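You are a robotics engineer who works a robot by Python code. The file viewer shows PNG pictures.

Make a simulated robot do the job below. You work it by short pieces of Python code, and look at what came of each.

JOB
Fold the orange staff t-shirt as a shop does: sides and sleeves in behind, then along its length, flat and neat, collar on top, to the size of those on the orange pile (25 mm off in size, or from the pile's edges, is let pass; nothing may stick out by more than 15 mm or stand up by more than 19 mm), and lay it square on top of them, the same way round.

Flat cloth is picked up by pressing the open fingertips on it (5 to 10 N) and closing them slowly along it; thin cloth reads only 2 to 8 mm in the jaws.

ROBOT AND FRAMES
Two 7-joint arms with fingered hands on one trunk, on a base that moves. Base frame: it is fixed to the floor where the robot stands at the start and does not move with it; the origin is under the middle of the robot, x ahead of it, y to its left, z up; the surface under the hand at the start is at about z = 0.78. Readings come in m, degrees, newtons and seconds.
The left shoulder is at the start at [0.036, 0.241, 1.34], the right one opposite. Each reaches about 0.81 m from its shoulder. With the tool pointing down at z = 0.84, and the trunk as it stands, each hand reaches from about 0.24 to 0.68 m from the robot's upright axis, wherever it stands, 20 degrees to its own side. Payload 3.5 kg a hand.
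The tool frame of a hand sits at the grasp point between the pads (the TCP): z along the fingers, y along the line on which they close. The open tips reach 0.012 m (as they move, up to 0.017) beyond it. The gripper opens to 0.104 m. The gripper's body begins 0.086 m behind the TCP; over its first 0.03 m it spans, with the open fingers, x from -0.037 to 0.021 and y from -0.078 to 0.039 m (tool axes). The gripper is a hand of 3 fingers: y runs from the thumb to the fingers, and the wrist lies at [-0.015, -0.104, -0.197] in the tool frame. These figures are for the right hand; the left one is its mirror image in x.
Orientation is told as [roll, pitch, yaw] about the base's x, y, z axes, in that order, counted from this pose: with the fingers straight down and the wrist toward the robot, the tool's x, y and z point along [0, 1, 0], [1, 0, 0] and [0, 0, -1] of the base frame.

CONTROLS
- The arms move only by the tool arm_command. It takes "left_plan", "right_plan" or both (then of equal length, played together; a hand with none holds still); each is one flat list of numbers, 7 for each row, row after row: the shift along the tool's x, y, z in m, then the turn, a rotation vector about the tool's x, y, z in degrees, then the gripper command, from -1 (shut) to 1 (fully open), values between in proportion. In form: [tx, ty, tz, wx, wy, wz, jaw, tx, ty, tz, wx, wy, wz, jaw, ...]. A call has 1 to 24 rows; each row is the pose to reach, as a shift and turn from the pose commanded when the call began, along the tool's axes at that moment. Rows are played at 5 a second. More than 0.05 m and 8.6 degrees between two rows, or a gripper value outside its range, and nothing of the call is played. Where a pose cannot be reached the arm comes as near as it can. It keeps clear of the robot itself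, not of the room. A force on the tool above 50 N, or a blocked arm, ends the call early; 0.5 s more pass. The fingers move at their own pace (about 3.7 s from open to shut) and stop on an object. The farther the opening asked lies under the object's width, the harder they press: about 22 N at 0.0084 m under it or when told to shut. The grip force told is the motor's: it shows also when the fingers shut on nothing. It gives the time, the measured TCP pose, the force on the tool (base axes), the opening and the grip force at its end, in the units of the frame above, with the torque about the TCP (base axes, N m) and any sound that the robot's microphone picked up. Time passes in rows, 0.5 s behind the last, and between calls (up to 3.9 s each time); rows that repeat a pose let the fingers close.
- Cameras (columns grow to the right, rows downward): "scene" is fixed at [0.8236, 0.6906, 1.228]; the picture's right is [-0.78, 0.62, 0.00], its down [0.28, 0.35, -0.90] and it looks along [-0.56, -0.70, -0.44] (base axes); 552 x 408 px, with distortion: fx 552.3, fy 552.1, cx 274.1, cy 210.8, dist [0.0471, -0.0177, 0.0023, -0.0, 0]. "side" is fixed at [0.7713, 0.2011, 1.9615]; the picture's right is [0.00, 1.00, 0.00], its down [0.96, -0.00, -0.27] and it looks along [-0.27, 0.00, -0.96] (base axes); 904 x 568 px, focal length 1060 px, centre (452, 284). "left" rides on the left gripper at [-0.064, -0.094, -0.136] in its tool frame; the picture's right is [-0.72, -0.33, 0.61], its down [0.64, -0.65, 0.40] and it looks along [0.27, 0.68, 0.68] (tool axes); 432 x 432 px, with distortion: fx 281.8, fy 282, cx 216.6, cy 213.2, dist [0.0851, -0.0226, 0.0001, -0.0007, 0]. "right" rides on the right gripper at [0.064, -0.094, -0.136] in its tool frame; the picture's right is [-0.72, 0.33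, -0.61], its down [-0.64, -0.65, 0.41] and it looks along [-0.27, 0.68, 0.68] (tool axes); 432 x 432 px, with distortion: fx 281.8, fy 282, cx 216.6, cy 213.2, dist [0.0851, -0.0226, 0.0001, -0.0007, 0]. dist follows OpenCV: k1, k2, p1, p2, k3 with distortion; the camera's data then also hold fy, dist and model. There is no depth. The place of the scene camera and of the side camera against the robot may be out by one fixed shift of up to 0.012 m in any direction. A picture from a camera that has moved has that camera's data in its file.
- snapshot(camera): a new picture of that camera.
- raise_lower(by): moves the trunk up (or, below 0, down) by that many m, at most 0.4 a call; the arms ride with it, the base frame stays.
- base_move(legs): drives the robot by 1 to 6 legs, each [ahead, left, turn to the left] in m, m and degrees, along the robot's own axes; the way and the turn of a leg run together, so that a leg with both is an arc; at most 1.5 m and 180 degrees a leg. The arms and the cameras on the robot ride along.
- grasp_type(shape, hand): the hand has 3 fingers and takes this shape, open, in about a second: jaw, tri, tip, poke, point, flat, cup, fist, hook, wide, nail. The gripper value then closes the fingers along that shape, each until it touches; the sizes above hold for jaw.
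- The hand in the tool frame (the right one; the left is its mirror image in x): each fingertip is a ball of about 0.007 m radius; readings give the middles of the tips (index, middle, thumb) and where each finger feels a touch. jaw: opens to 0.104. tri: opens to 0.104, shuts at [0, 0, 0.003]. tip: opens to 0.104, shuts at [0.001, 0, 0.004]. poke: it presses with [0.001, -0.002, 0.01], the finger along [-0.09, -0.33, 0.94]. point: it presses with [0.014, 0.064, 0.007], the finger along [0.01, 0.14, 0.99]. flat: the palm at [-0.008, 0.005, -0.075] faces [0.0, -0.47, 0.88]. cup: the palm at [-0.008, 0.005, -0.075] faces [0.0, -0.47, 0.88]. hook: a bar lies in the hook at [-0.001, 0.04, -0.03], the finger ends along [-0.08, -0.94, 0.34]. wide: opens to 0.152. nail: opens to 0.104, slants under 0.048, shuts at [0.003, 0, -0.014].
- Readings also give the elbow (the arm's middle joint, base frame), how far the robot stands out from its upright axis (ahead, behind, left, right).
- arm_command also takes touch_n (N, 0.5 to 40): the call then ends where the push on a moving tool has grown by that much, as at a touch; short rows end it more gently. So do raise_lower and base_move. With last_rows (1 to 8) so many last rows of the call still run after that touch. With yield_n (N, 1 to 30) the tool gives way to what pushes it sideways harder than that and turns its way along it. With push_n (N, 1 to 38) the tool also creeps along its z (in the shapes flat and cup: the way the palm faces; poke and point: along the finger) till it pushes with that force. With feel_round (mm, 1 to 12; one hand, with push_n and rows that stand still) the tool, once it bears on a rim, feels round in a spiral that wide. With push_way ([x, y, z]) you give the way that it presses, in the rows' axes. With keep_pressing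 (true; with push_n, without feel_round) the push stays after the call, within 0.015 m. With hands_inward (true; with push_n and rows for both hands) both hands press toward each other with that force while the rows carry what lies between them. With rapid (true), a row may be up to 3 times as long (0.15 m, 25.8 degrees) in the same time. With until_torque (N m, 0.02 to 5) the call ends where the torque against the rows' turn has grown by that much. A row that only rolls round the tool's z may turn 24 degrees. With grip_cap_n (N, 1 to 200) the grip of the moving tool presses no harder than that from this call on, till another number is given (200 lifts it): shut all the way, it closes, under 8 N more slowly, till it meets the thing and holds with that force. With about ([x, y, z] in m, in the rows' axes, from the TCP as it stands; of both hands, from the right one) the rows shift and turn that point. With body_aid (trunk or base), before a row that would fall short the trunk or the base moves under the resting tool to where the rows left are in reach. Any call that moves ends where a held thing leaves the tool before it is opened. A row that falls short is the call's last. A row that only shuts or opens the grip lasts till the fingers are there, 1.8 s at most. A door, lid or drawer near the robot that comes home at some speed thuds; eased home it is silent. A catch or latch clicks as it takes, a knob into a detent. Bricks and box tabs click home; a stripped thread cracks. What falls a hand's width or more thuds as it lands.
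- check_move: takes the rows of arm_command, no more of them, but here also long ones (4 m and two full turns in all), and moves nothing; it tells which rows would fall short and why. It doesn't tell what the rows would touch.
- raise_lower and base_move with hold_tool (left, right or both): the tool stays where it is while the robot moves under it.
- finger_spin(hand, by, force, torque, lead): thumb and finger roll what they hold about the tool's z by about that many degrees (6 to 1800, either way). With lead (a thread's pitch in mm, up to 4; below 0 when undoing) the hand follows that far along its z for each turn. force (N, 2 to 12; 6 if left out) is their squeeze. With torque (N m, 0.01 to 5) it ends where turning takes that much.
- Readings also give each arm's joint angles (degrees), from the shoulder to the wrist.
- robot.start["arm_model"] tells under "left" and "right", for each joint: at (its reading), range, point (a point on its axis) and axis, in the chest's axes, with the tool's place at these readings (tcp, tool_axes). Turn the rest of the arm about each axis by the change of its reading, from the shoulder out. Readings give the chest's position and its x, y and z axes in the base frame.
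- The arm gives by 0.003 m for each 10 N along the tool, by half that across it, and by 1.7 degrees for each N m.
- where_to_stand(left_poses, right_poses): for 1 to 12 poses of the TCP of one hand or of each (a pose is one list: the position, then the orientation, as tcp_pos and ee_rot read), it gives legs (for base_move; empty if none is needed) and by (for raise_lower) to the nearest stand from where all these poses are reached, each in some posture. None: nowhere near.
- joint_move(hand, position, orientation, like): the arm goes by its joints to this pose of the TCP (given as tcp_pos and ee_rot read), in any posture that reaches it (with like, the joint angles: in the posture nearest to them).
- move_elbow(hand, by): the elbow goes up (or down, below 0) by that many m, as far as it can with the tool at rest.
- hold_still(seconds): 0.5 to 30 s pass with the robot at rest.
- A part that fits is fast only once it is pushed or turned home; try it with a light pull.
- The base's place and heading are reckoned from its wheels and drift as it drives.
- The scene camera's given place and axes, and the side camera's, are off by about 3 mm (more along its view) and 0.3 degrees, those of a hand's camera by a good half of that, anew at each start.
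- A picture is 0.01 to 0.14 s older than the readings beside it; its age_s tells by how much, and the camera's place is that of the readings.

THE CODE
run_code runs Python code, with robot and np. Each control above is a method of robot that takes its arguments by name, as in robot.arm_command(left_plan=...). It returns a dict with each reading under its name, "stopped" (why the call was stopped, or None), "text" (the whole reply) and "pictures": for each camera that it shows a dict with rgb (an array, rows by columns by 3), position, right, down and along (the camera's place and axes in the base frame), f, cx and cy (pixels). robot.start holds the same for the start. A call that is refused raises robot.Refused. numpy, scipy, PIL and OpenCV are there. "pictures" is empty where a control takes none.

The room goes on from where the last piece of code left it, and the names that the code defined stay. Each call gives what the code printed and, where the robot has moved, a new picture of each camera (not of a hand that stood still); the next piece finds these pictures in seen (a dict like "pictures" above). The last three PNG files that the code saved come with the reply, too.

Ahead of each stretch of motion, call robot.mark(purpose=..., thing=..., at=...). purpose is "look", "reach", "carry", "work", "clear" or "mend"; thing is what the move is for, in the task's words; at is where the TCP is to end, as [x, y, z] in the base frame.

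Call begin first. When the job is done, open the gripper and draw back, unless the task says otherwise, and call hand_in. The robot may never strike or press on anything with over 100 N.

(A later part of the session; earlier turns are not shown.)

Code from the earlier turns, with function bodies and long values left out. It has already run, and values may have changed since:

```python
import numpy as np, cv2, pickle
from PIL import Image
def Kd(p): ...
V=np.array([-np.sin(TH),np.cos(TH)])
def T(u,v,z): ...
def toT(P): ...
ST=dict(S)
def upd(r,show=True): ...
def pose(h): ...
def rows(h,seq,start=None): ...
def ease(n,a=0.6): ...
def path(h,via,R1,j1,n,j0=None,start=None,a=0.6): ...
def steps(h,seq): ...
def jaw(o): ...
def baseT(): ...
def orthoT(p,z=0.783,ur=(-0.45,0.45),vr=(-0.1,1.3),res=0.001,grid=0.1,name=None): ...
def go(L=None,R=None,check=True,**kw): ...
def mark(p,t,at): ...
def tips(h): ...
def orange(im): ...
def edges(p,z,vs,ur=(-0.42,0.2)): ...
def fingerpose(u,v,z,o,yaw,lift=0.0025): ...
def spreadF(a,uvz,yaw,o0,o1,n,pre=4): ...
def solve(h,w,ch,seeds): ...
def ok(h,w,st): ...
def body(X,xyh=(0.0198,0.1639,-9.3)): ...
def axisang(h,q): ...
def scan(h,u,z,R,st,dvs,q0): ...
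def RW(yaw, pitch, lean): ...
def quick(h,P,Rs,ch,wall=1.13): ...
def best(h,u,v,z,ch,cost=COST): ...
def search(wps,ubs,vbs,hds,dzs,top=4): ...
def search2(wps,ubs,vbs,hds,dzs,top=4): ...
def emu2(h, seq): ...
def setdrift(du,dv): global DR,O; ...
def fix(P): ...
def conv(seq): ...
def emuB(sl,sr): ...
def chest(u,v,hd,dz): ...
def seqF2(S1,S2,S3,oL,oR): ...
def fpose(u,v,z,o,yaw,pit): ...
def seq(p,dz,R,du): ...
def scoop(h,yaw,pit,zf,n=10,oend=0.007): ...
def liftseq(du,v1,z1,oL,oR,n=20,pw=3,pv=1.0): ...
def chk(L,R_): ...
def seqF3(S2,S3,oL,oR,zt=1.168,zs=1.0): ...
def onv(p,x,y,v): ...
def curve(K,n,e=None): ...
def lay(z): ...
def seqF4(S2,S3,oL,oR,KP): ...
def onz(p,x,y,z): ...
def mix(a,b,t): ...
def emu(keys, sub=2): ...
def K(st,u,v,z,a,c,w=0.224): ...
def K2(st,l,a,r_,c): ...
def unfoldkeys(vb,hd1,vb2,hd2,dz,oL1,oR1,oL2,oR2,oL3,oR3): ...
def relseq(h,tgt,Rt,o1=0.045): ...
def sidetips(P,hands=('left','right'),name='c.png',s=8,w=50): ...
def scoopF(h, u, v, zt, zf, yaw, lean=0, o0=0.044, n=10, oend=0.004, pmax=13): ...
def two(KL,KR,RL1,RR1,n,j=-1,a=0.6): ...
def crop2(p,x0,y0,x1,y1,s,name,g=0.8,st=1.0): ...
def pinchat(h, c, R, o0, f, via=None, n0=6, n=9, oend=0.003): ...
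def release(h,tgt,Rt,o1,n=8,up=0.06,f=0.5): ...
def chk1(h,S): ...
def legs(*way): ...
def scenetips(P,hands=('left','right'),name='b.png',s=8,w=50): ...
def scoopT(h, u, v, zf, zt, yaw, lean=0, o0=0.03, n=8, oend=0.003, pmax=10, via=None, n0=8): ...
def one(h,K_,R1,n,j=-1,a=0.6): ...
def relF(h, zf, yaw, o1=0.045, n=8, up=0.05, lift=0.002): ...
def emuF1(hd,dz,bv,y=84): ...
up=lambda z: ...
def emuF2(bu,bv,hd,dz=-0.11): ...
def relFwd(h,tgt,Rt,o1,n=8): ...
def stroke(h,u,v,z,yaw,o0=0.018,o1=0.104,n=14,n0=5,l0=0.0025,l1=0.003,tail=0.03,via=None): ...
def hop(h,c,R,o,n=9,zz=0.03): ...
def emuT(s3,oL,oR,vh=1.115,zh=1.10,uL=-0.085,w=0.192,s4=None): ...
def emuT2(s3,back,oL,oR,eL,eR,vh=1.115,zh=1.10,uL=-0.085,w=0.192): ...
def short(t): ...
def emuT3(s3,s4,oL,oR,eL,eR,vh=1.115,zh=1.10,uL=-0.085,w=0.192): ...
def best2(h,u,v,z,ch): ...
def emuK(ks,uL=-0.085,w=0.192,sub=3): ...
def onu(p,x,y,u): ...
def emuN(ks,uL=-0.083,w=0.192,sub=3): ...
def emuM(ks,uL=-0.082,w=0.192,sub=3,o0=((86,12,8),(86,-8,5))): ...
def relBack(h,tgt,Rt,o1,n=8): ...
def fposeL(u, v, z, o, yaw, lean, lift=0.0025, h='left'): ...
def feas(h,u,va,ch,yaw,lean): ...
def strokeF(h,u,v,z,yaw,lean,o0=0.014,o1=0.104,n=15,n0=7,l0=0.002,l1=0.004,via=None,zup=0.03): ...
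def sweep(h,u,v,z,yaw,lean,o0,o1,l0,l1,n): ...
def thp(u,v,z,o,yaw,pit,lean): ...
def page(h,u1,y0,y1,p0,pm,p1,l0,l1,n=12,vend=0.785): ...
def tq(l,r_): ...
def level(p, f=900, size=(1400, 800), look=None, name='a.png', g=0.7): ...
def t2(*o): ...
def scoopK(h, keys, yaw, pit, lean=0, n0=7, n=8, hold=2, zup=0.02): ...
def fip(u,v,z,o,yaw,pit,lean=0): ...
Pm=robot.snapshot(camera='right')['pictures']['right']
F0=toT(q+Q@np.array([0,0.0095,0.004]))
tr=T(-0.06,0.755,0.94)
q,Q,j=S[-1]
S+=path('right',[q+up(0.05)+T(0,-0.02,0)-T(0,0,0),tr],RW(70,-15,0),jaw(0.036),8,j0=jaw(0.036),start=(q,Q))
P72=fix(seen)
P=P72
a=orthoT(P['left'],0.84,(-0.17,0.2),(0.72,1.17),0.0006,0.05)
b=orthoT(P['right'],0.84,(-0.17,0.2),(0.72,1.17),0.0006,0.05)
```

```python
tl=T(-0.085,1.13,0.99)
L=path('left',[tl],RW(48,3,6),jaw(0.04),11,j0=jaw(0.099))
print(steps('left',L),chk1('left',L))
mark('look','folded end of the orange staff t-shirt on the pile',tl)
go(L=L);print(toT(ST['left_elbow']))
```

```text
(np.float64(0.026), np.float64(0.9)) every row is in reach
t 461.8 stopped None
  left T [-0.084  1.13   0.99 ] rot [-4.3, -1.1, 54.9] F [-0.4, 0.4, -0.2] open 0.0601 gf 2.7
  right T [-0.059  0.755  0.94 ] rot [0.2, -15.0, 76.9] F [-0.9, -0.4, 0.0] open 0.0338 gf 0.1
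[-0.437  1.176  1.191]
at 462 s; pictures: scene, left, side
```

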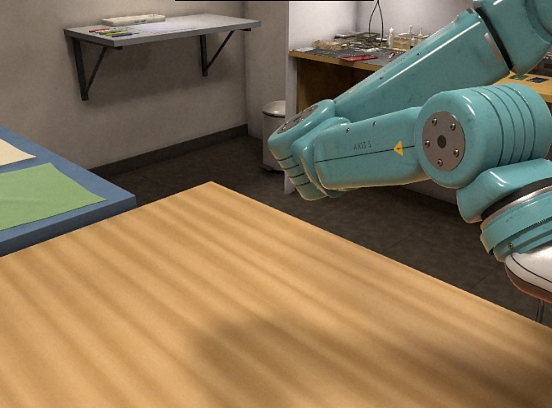

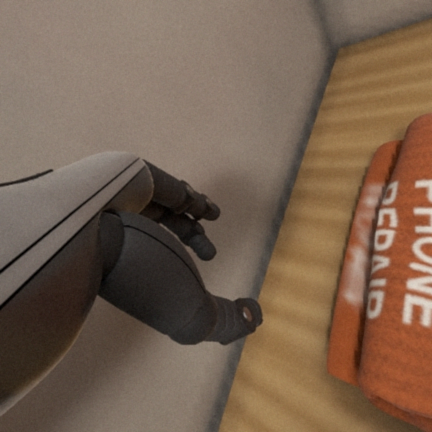

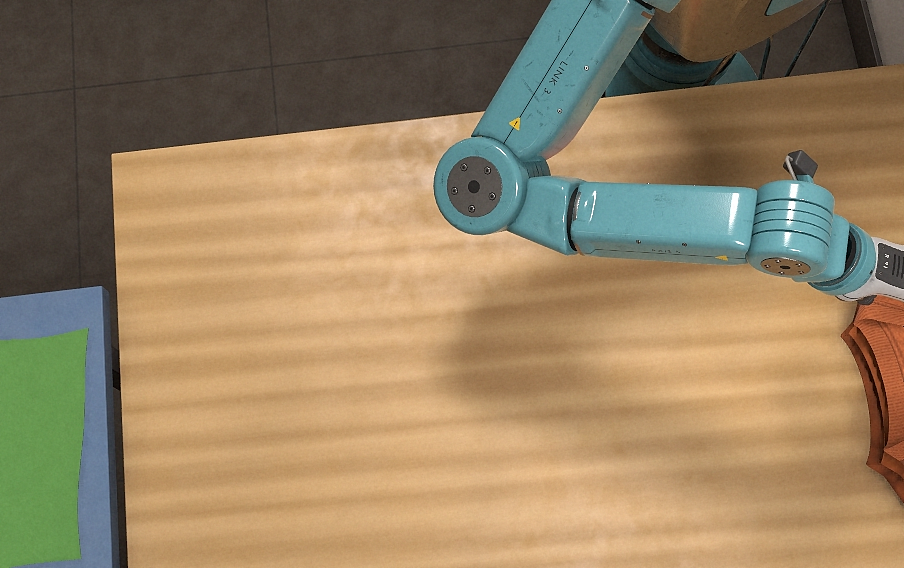

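```python
P73=fix(seen);P=P73;Lc=P['left'];print(toT(Lc['position']))
crop2(Lc,310,100,432,432,4,'a.png',g=0.7)
a=orthoT(Lc,0.812,(-0.17,0.2),(1.0,1.25),0.0004,0.05);b=orthoT(Lc,0.835,(-0.17,0.2),(1.0,1.25),0.0004,0.05)
Image.fromarray(np.hstack([a,b])).save('b.png')
L2=P72['left']
crop2(L2,190,80,340,290,6,'c.png',g=0.7)
```

```text
[-0.108  1.023  1.128]
at 462 s; pictures: a.png, b.png, c.png
```

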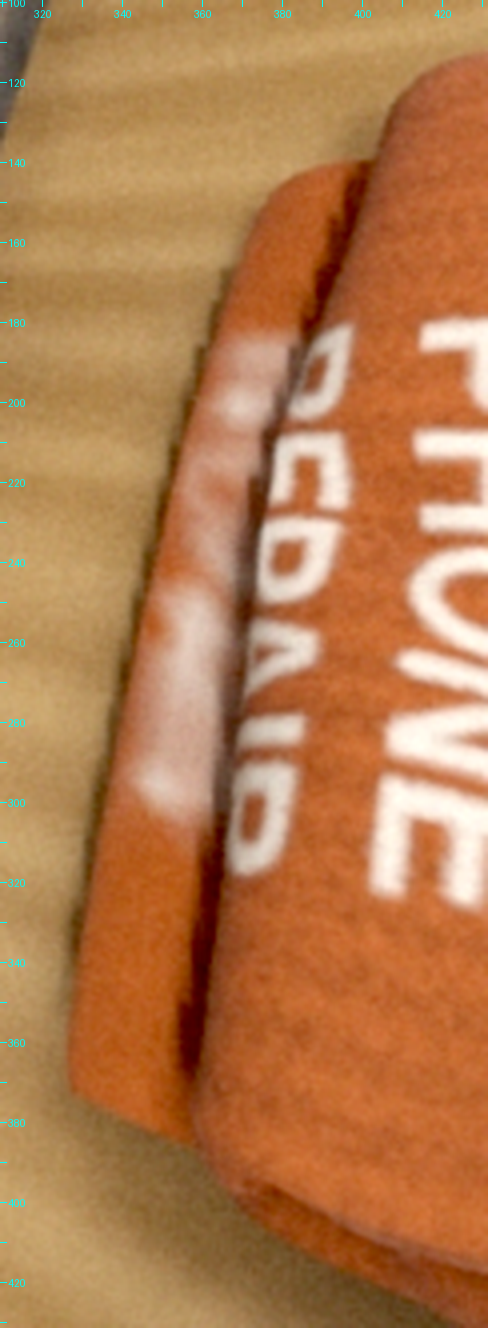

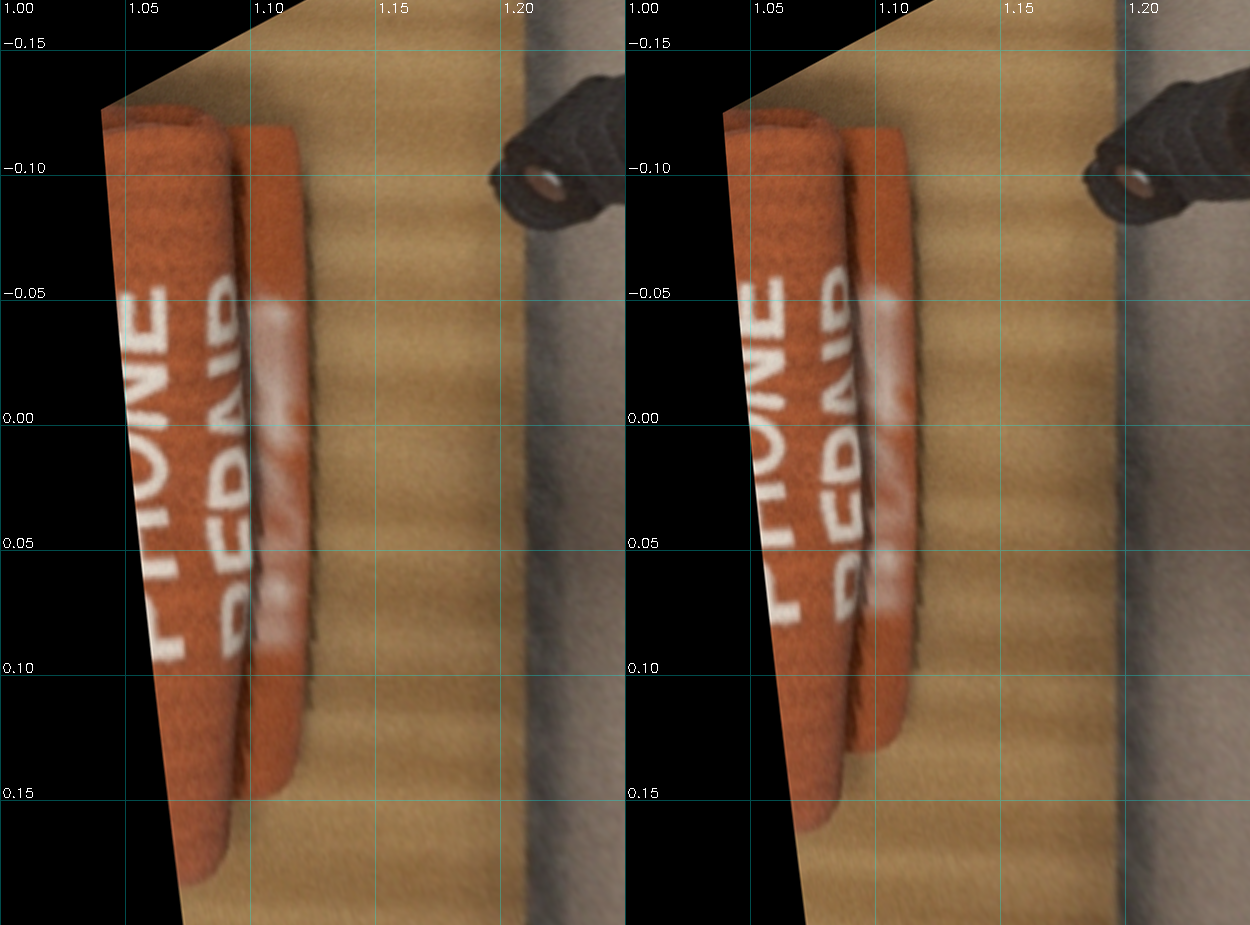

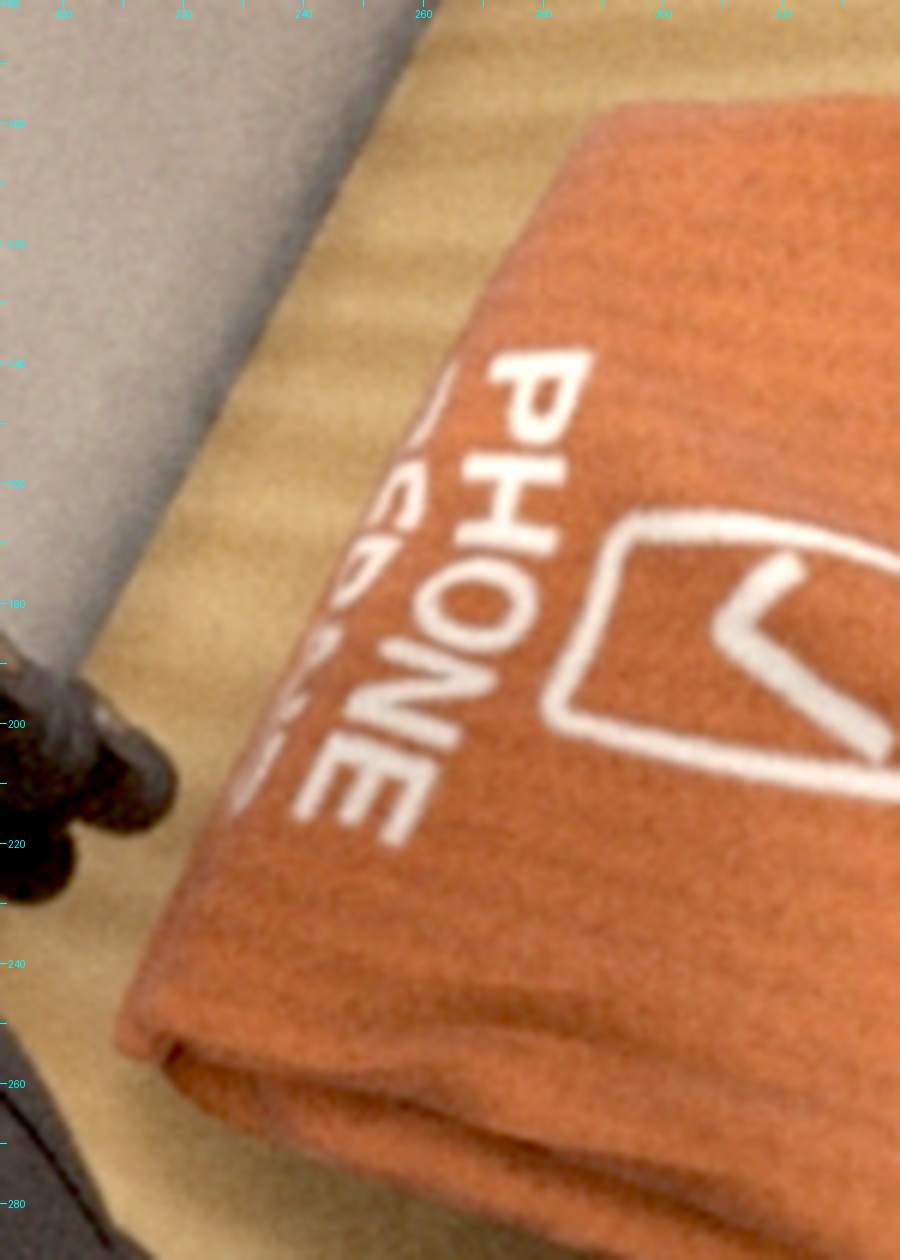

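```python
for nm,a,b in (('P',(271.5,140.5),(415,183)),('H',(267,157),(413,211)),('H2',(265,169),(415,229)),('N',(253,187),(409,265)),('E1',(244,201.5),(405,294)),('E2',(238.5,215),(402,322)),('rE',(260,158),(396,209)),('rR',(237,203),(384,292)),('rR0',(265,141),(397,181)),('corner',(210,253),(364,393))):
    print(nm,t2((L2,*a),(Lc,*b)))
LV3=level(Lc,1600,(1400,900),(-0.08,1.08,0.83),'a.png',g=0.6)
LV4=level(P72['right'],4000,(1500,900),(-0.11,1.04,0.835),'b.png',g=0.6)
LV5=level(Pm,4000,(1500,900),(-0.11,1.04,0.835),'c.png',g=0.6)
```

```text
P (array([0.064, 1.067, 0.853]), array([0., 0.]))
H (array([0.038, 1.065, 0.847]), array([0., 0.]))
H2 (array([0.022, 1.063, 0.842]), array([0.001, 0.001]))
N (array([-0.015,  1.062,  0.85 ]), array([0., 0.]))
E1 (array([-0.041,  1.061,  0.854]), array([0., 0.]))
E2 (array([-0.062,  1.06 ,  0.853]), array([0., 0.]))
rE (array([0.039, 1.079, 0.844]), array([0.001, 0.001]))
rR (array([-0.042,  1.076,  0.848]), array([0.001, 0.001]))
rR0 (array([0.067, 1.082, 0.849]), array([0.002, 0.002]))
corner (array([-0.122,  1.079,  0.848]), array([0.002, 0.002]))
at 462 s; pictures: a.png, b.png, c.png
```

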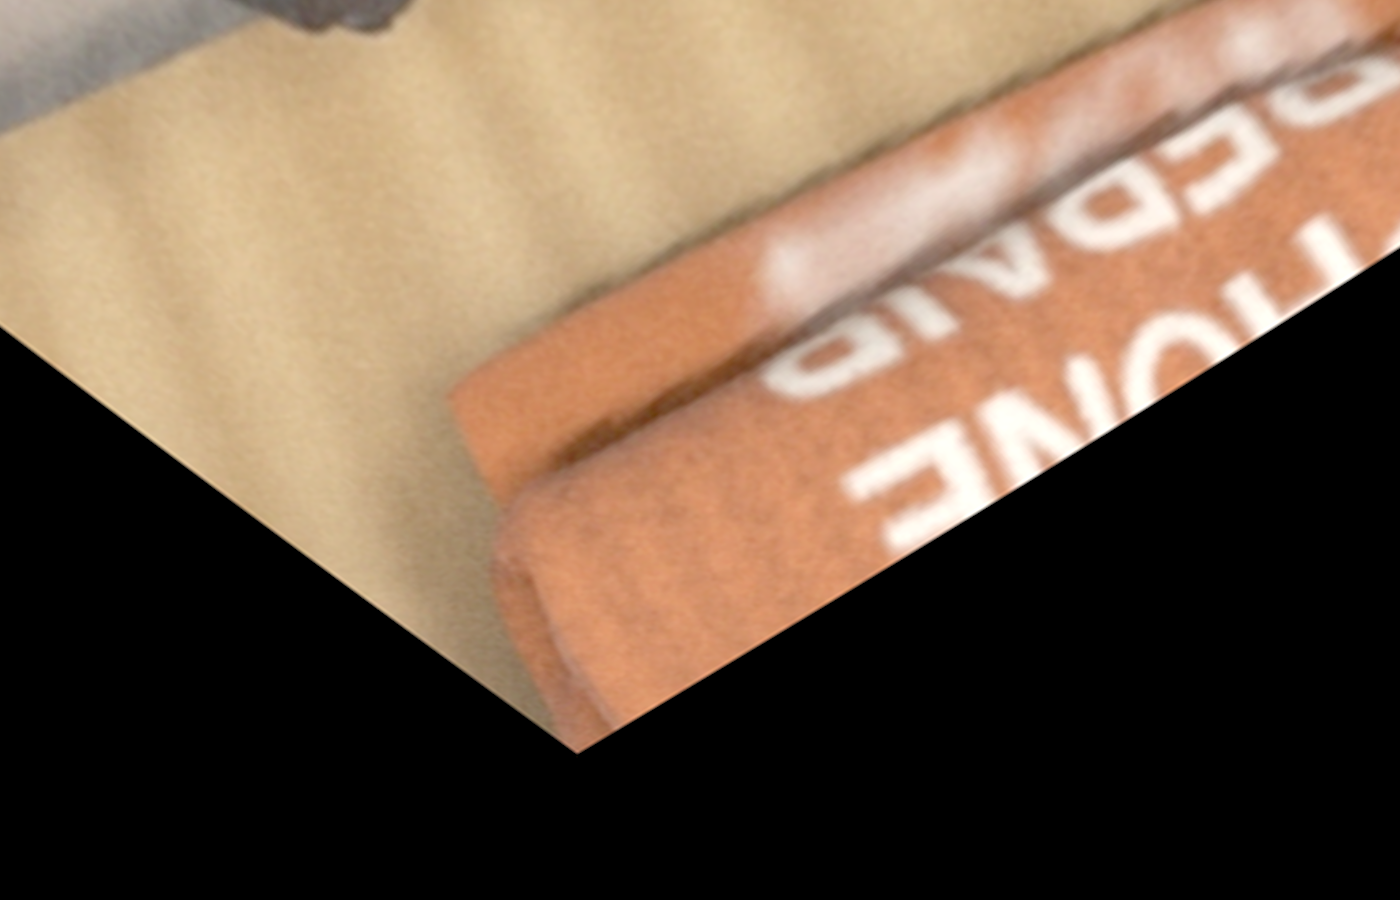

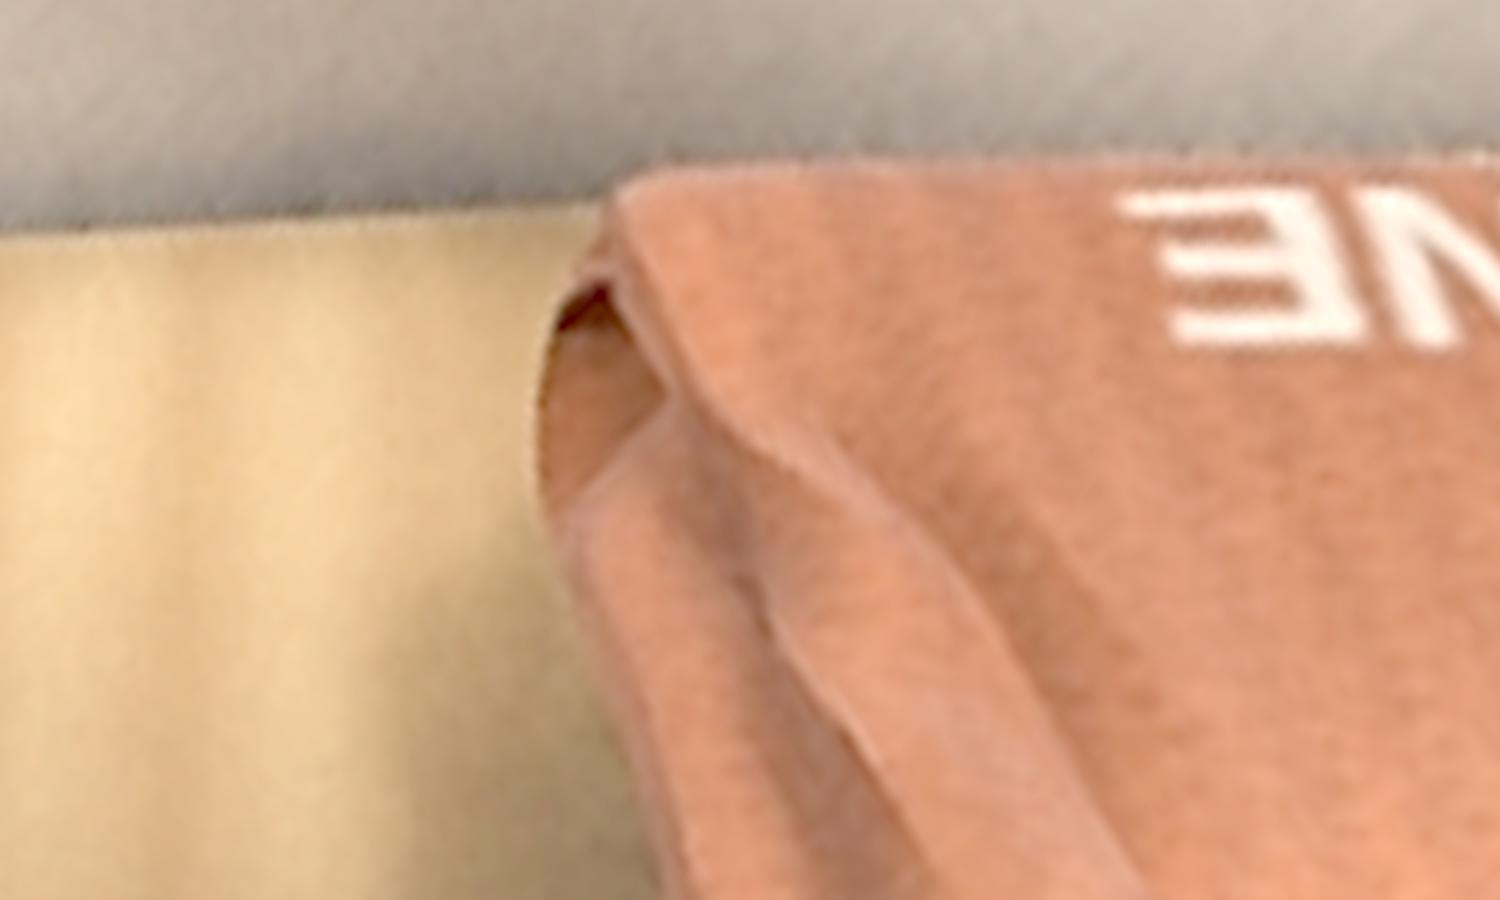

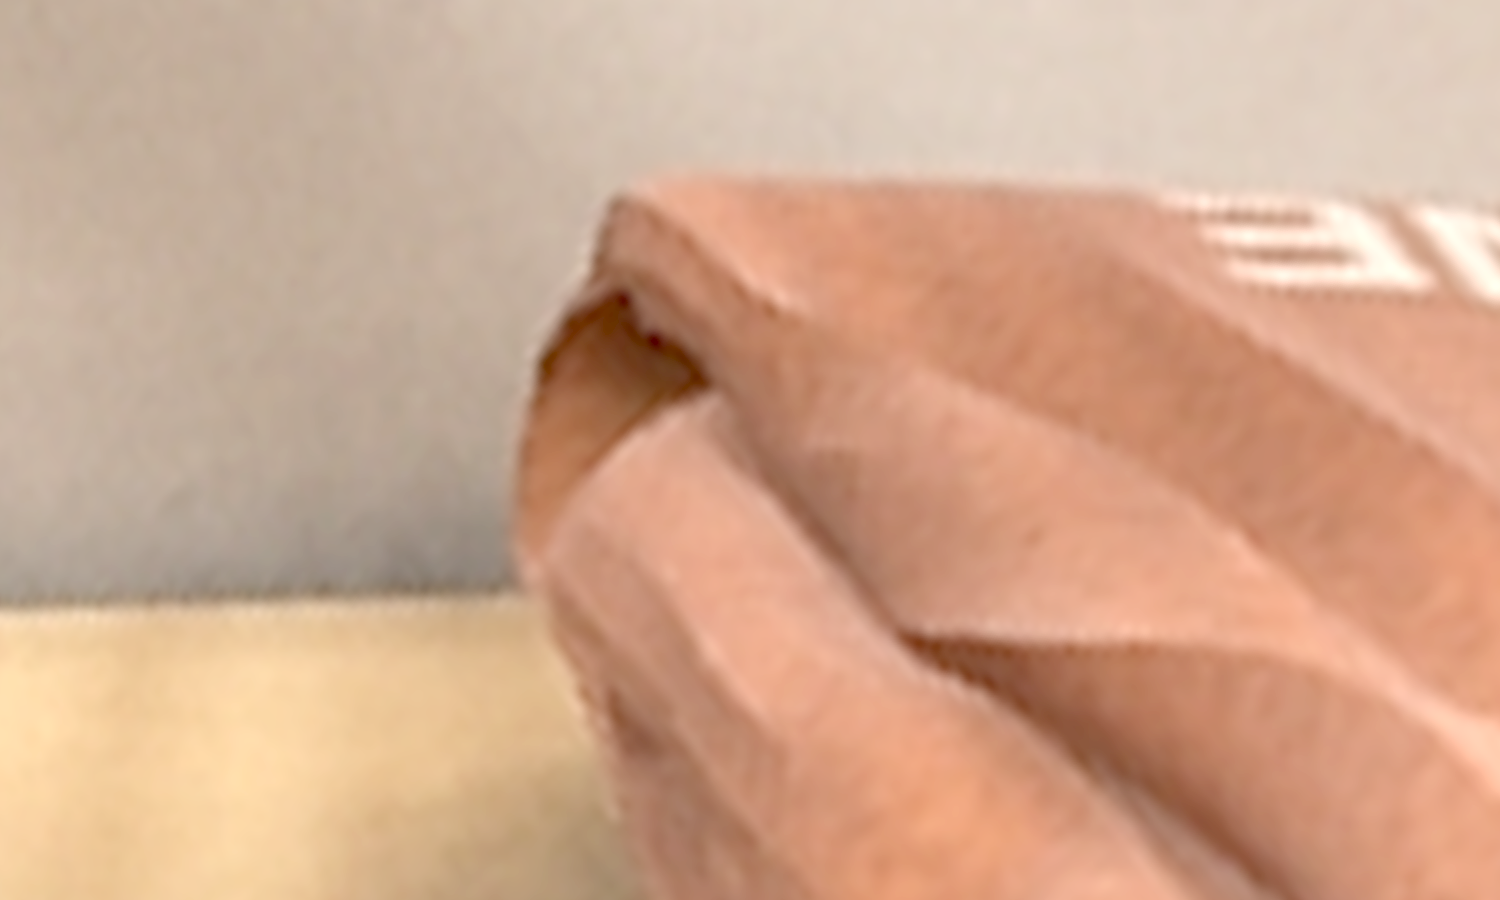

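```python
b,hd=baseT();s1=(b[0],b[1],hd,-0.17);print(s1)
def emuS(s2,lp,lo,yaw):
    # lp: left hand's place after the turn
    cl_=conv([(s2,T(*lp),RW(*lo))])[0];l1=toT(cl_[0]);lo1=(lo[0]-(s2[2]-hd),lo[1],lo[2])
    keys=[K2(s1,toT(pose('left')[0]),(48,3,6),toT(pose('right')[0]),(70,-15,0)),
      K2(s1,l1,lo1,(0.02,0.80,0.95),(20,0,0)),
      K2(s2,lp,lo,(0.0,0.95,0.93),(20,0,0)),
      K2(s2,lp,lo,(0.012,1.05,0.84),(yaw,-1,0)),
      K2(s2,lp,lo,(0.012,1.105,0.84),(yaw,-1,0)),
      K2(s2,lp,lo,(0.04,0.95,0.92),(50,-15,0)),
      K2(s2,lp,lo,(0.08,0.84,0.84),(92,-35,0)),
      K2(s2,lp,lo,(0.09,0.77,0.84),(92,-35,0)),
      K2(s2,lp,lo,(-0.075,0.79,0.84),(76,-35,0))]
    return l1.round(3),short(emu(keys,3))
for s2 in ((-0.572,0.71,50,-0.17),(-0.572,0.71,55,-0.17),(-0.572,0.74,50,-0.17)):
    for yaw in (2,10):
        print(s2,yaw,emuS(s2,(-0.27,1.085,1.05),(40,0,0),yaw))
```

```text
(np.float64(-0.572), np.float64(0.709), np.float64(33.2), -0.17)
(-0.572, 0.71, 50, -0.17) 2 (array([-0.176,  0.983,  1.057]), 'OK')
(-0.572, 0.71, 50, -0.17) 10 (array([-0.176,  0.983,  1.057]), 'OK')
(-0.572, 0.71, 55, -0.17) 2 (array([-0.153,  0.947,  1.057]), 'OK')
(-0.572, 0.71, 55, -0.17) 10 (array([-0.153,  0.947,  1.057]), 'OK')
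(-0.572, 0.74, 50, -0.17) 2 (array([-0.184,  0.954,  1.057]), 'OK')
(-0.572, 0.74, 50, -0.17) 10 (array([-0.184,  0.954,  1.057]), 'OK')
at 463 s; pictures: scene, left, side
```

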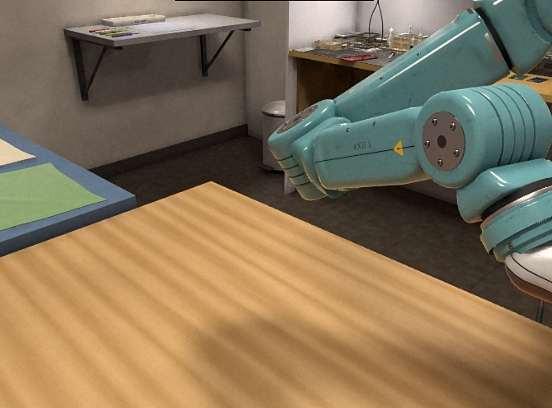

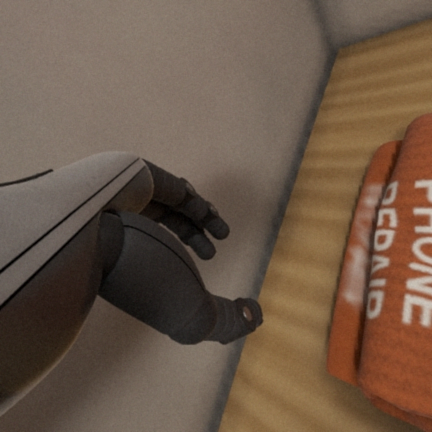

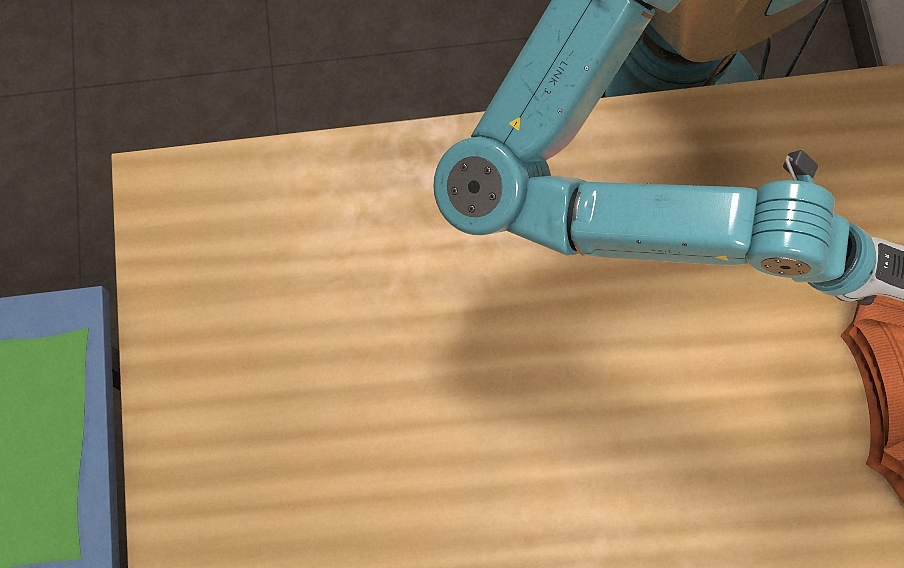

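```python
S2=(-0.572,0.71,52,-0.17)
cv=conv([(S2,T(-0.27,1.075,1.05),RW(40,0,0)),(S2,T(0.0,0.97,0.93),RW(15,-1,0))])
print([toT(c[0]).round(3) for c in cv])
L=path('left',[T(-0.085,1.0,1.0),cv[0][0]],cv[0][1],jaw(0.04),13)
R_=path('right',[cv[1][0]],cv[1][1],jaw(0.10),13,j0=jaw(0.036))
print(steps('left',L),steps('right',R_),short(chk(L,R_)))
mark('reach','folded end of the orange staff t-shirt',T(0.012,1.05,0.84))
r=go(L,R_)
e=toT(ST['left_elbow']);b,hd=baseT();a=np.radians(52-hd);d=e[:2]-b
print(e,'after turn',b+[d[0]*np.cos(a)-d[1]*np.sin(a),d[0]*np.sin(a)+d[1]*np.cos(a)],ST['stands out'])
```

```text
[array([-0.169,  0.959,  1.057]), array([0.053, 0.773, 0.938])]
(np.float64(0.021), np.float64(2.8)) (np.float64(0.012), np.float64(7.7)) OK
t 465.8 stopped None
  left T [-0.171  0.959  1.058] rot [-0.1, -0.6, 28.0] F [0.1, -0.1, -0.1] open 0.0409 gf 0.1
  right T [0.052 0.773 0.938] rot [0.3, -1.2, 2.9] F [-0.6, -0.1, -0.1] open 0.0961 gf 0.0
[-0.435  1.165  1.24 ] after turn [-0.59   1.185] [0.62, 0.24, 0.36, 0.44]
at 466 s; pictures: scene, right, left, side
```

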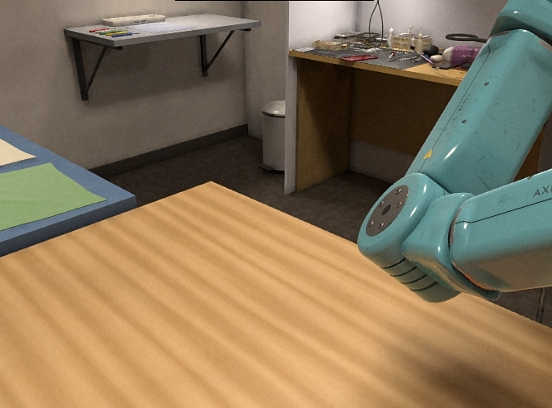

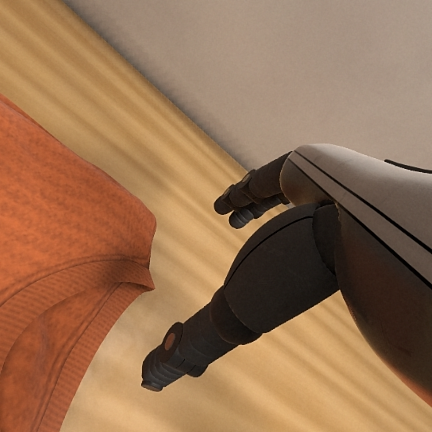

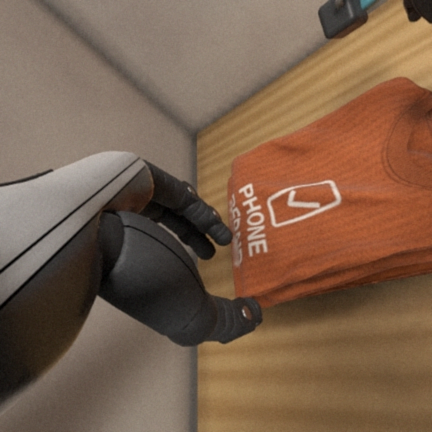

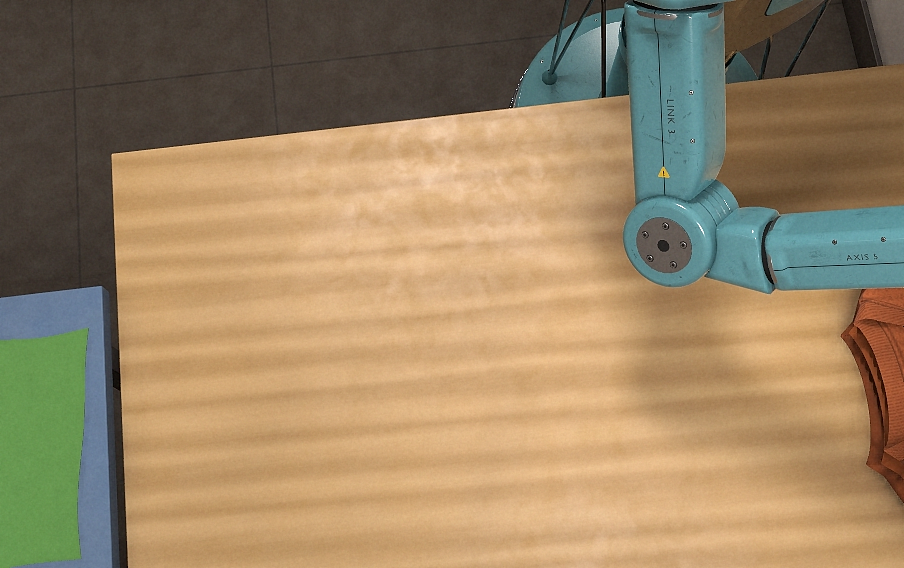

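```python
P74=fix(seen)
r=upd(robot.move_elbow(hand='left',by=-0.18))
e=toT(ST['left_elbow']);b,hd=baseT();a=np.radians(52-hd);d=e[:2]-b
e2=b+[d[0]*np.cos(a)-d[1]*np.sin(a),d[0]*np.sin(a)+d[1]*np.cos(a)];print(e,'after turn',e2)
if e2[1]<1.15 and not r['stopped']:
    r=upd(robot.base_move(legs=legs((-0.574,0.71,52))));print(baseT(),toT(ST['left_elbow']))
```

```text
t 467.3 stopped None
  left T [-0.171  0.96   1.058] rot [0.1, -0.2, 28.0] F [-0.7, 0.8, -0.4] open 0.0409 gf 0.0
  right T [0.052 0.773 0.938] rot [0.3, -1.2, 3.1] F [-0.1, 0.3, -0.1] open 0.0961 gf 0.1
[-0.403  1.122  1.091] after turn [-0.545  1.154]
at 467 s; pictures: scene, side
```

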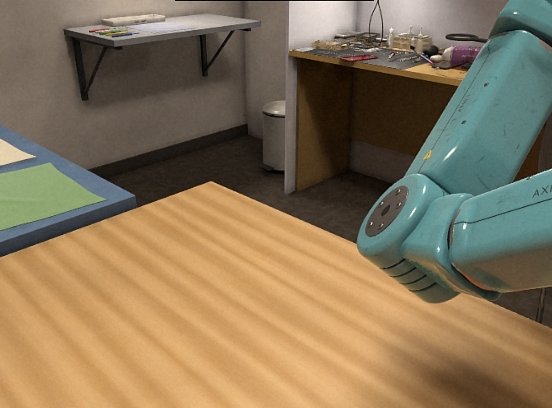

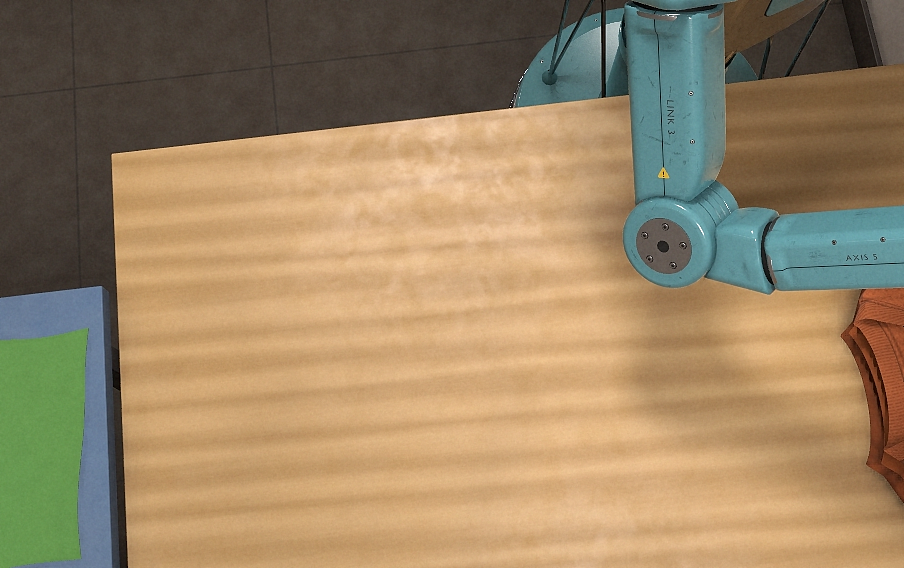

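```python
r=upd(robot.base_move(legs=legs((-0.575,0.705,51))));print(baseT(),toT(ST['left_elbow']))
if not r['stopped']:
    c=T(0.012,1.048,0.875)
    S=path('right',[c+up(0.04),c],RW(2,-1,0),jaw(0.10),8)
    print(steps('right',S));go(R=S)
```

```text
t 468.9 stopped None
  left T [-0.269  1.066  1.058] rot [0.1, -0.3, 45.7] F [-0.2, 0.0, -0.6] open 0.0409 gf 0.0
  right T [-0.     0.956  0.938] rot [0.3, -1.2, 20.8] F [-0.3, -0.3, -0.3] open 0.0961 gf 0.0
(array([-0.577,  0.708]), np.float64(50.8)) [-0.541  1.151  1.092]
(np.float64(0.022), np.float64(2.0))
t 470.8 stopped None
  left T [-0.269  1.066  1.058] rot [0.1, -0.3, 45.7] F [-0.3, -0.2, 0.0] open 0.0409 gf 0.0
  right T [0.012 1.048 0.875] rot [-0.1, -0.9, 9.1] F [-0.4, 0.0, 0.3] open 0.0961 gf 0.1
at 471 s; pictures: scene, right, left, side
```

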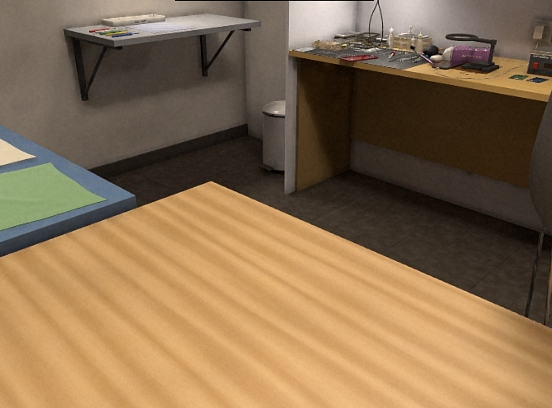

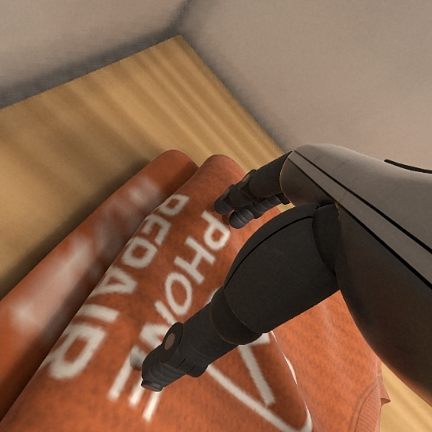

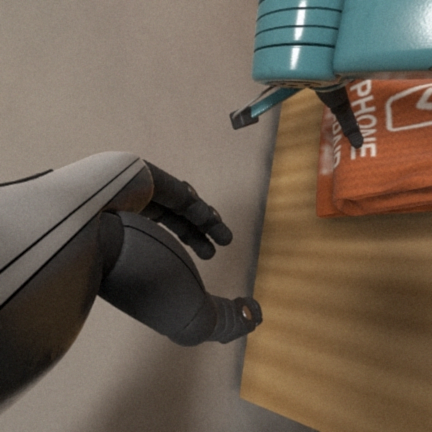

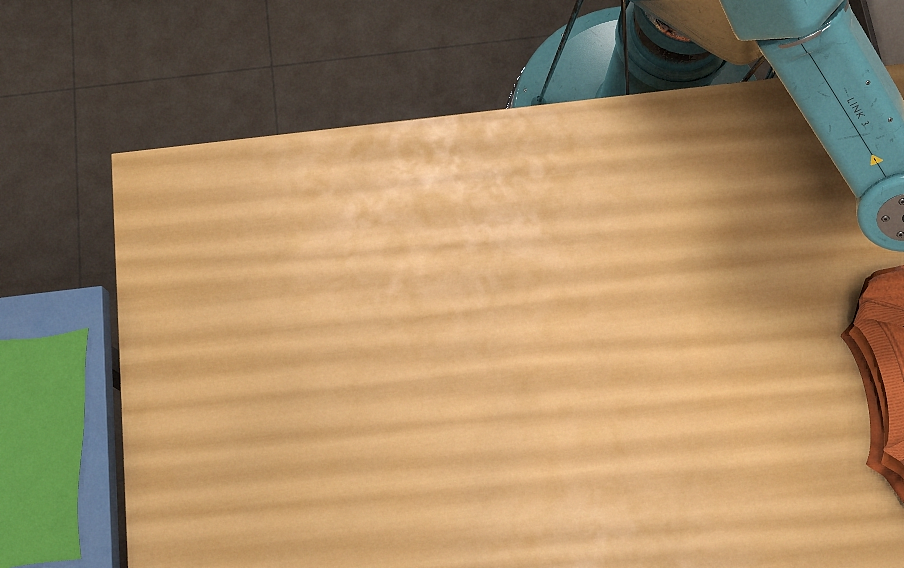

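```python
P75=fix(seen)
mark('work','slide the folded orange staff t-shirt to the end of the pile',T(0.012,1.10,0.84))
p,R=pose('right')
S=path('right',[T(0.012,1.048,0.842)],R,jaw(0.10),4)
r=go(R=S)
La=robot.snapshot(camera='left')['pictures']['left']
p,R=pose('right');V3=np.r_[V,0]
S=[(p,R,jaw(0.10))]*4+[(p+V3*0.02*t,R,jaw(0.10)) for t in ease(5,0.5)]
r=upd(robot.arm_command(right_plan=rows('right',S),push_n=5))
Lb=robot.snapshot(camera='left')['pictures']['left']
print([toT(t).round(4) for t in tips('right')],[l for l in r['text'].split('\n') if 'touch' in l or 'feel' in l])
ims=[orthoT(x,0.835,(-0.16,0.08),(0.95,1.18),0.0004,0.025) for x in (P75['left'],La,Lb)]
Image.fromarray(np.hstack(ims)).save('a.png')
```

```text
t 471.9 stopped None
  left T [-0.27   1.066  1.058] rot [0.1, -0.3, 45.7] F [-0.4, 0.0, -0.3] open 0.0409 gf 0.1
  right T [0.013 1.048 0.844] rot [-0.1, -1.0, 9.2] F [-0.5, -0.2, 4.1] open 0.0961 gf 0.0
t 474.9 stopped None
  left T [-0.269  1.066  1.058] rot [0.1, -0.3, 45.7] F [-0.2, 0.1, -0.2] open 0.0409 gf 0.0
  right T [0.013 1.066 0.84 ] rot [-0.2, -1.0, 9.1] F [-0.7, -2.7, 3.0] open 0.0918 gf 0.1
[array([0.069, 1.075, 0.838]), array([0.07 , 1.057, 0.837]), array([-0.041,  1.064,  0.837])] []
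at 476 s; pictures: scene, right, side, a.png
```

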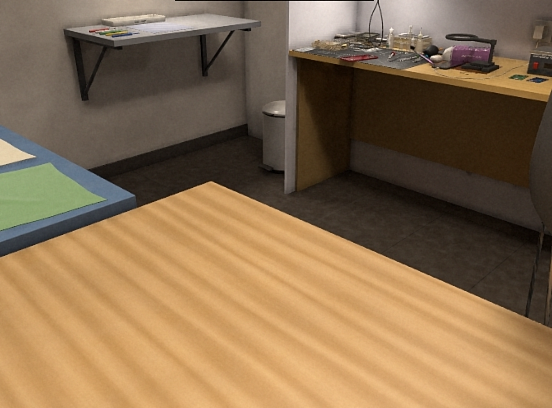

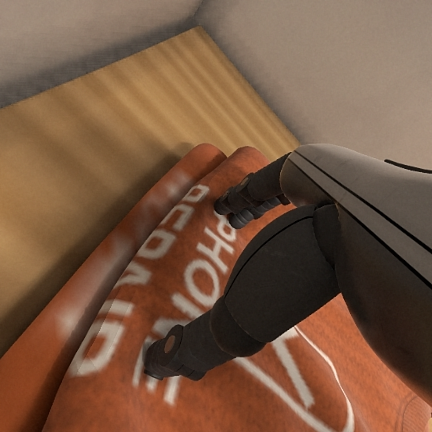

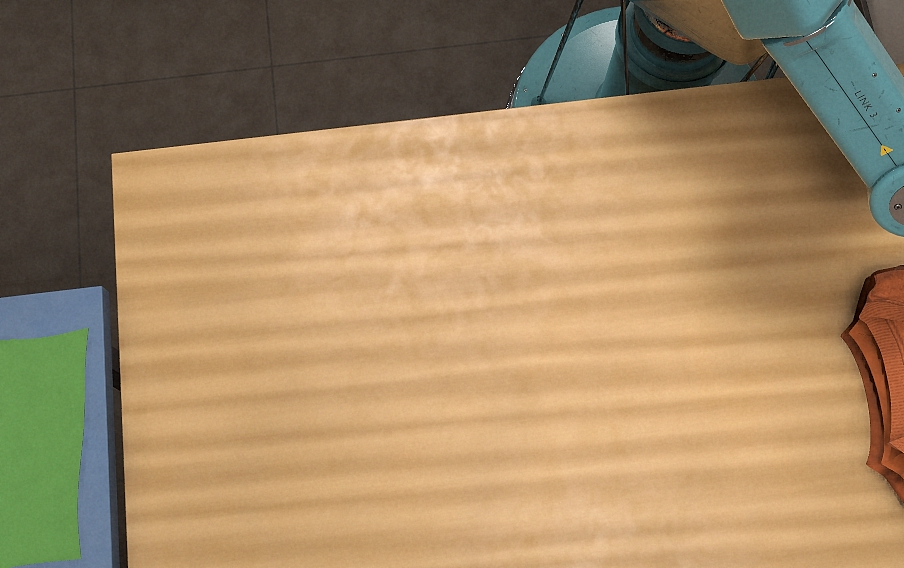

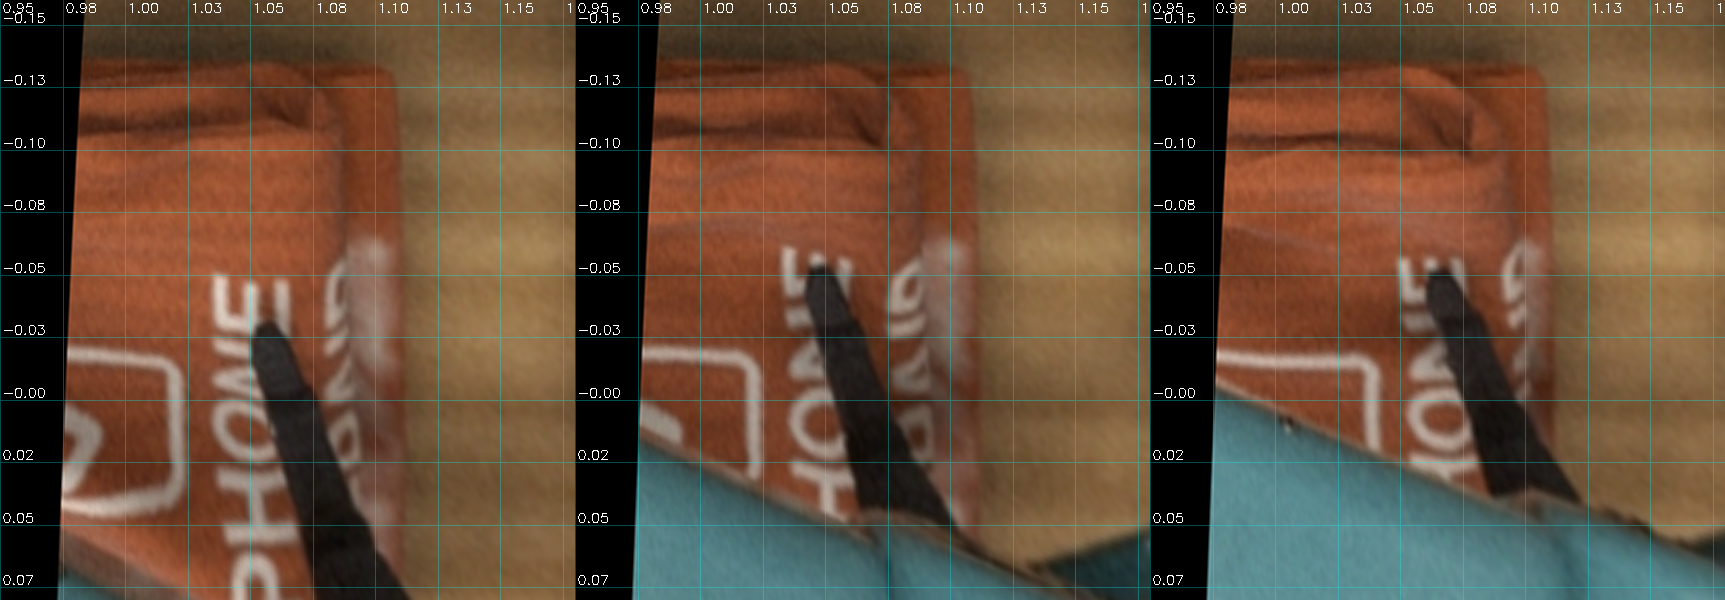

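```python
P76=fix(seen)
mark('work','roll the fold of the orange staff t-shirt to the right length',T(0.012,0.99,0.84))
p,R=pose('right')
S=[(p-V3*0.05*t,R,jaw(0.10)) for t in ease(8,0.5)]
r=upd(robot.arm_command(right_plan=rows('right',S),push_n=3.5))
Lb=robot.snapshot(camera='left')['pictures']['left']
ims=[orthoT(x,0.835,(-0.16,0.08),(0.95,1.18),0.0004,0.025) for x in (P75['left'],Lb)]
Image.fromarray(np.hstack(ims)).save('a.png')
crop2(Lb,290,40,432,240,6,'b.png',g=0.7)
```

```text
t 478.4 stopped None
  left T [-0.269  1.066  1.058] rot [0.1, -0.3, 45.7] F [-0.2, 0.0, 0.0] open 0.0409 gf 0.0
  right T [0.012 1.019 0.838] rot [0.1, -0.9, 9.2] F [-1.1, 4.2, 3.5] open 0.0915 gf 0.1
at 479 s; pictures: scene, right, side, a.png, b.png
```

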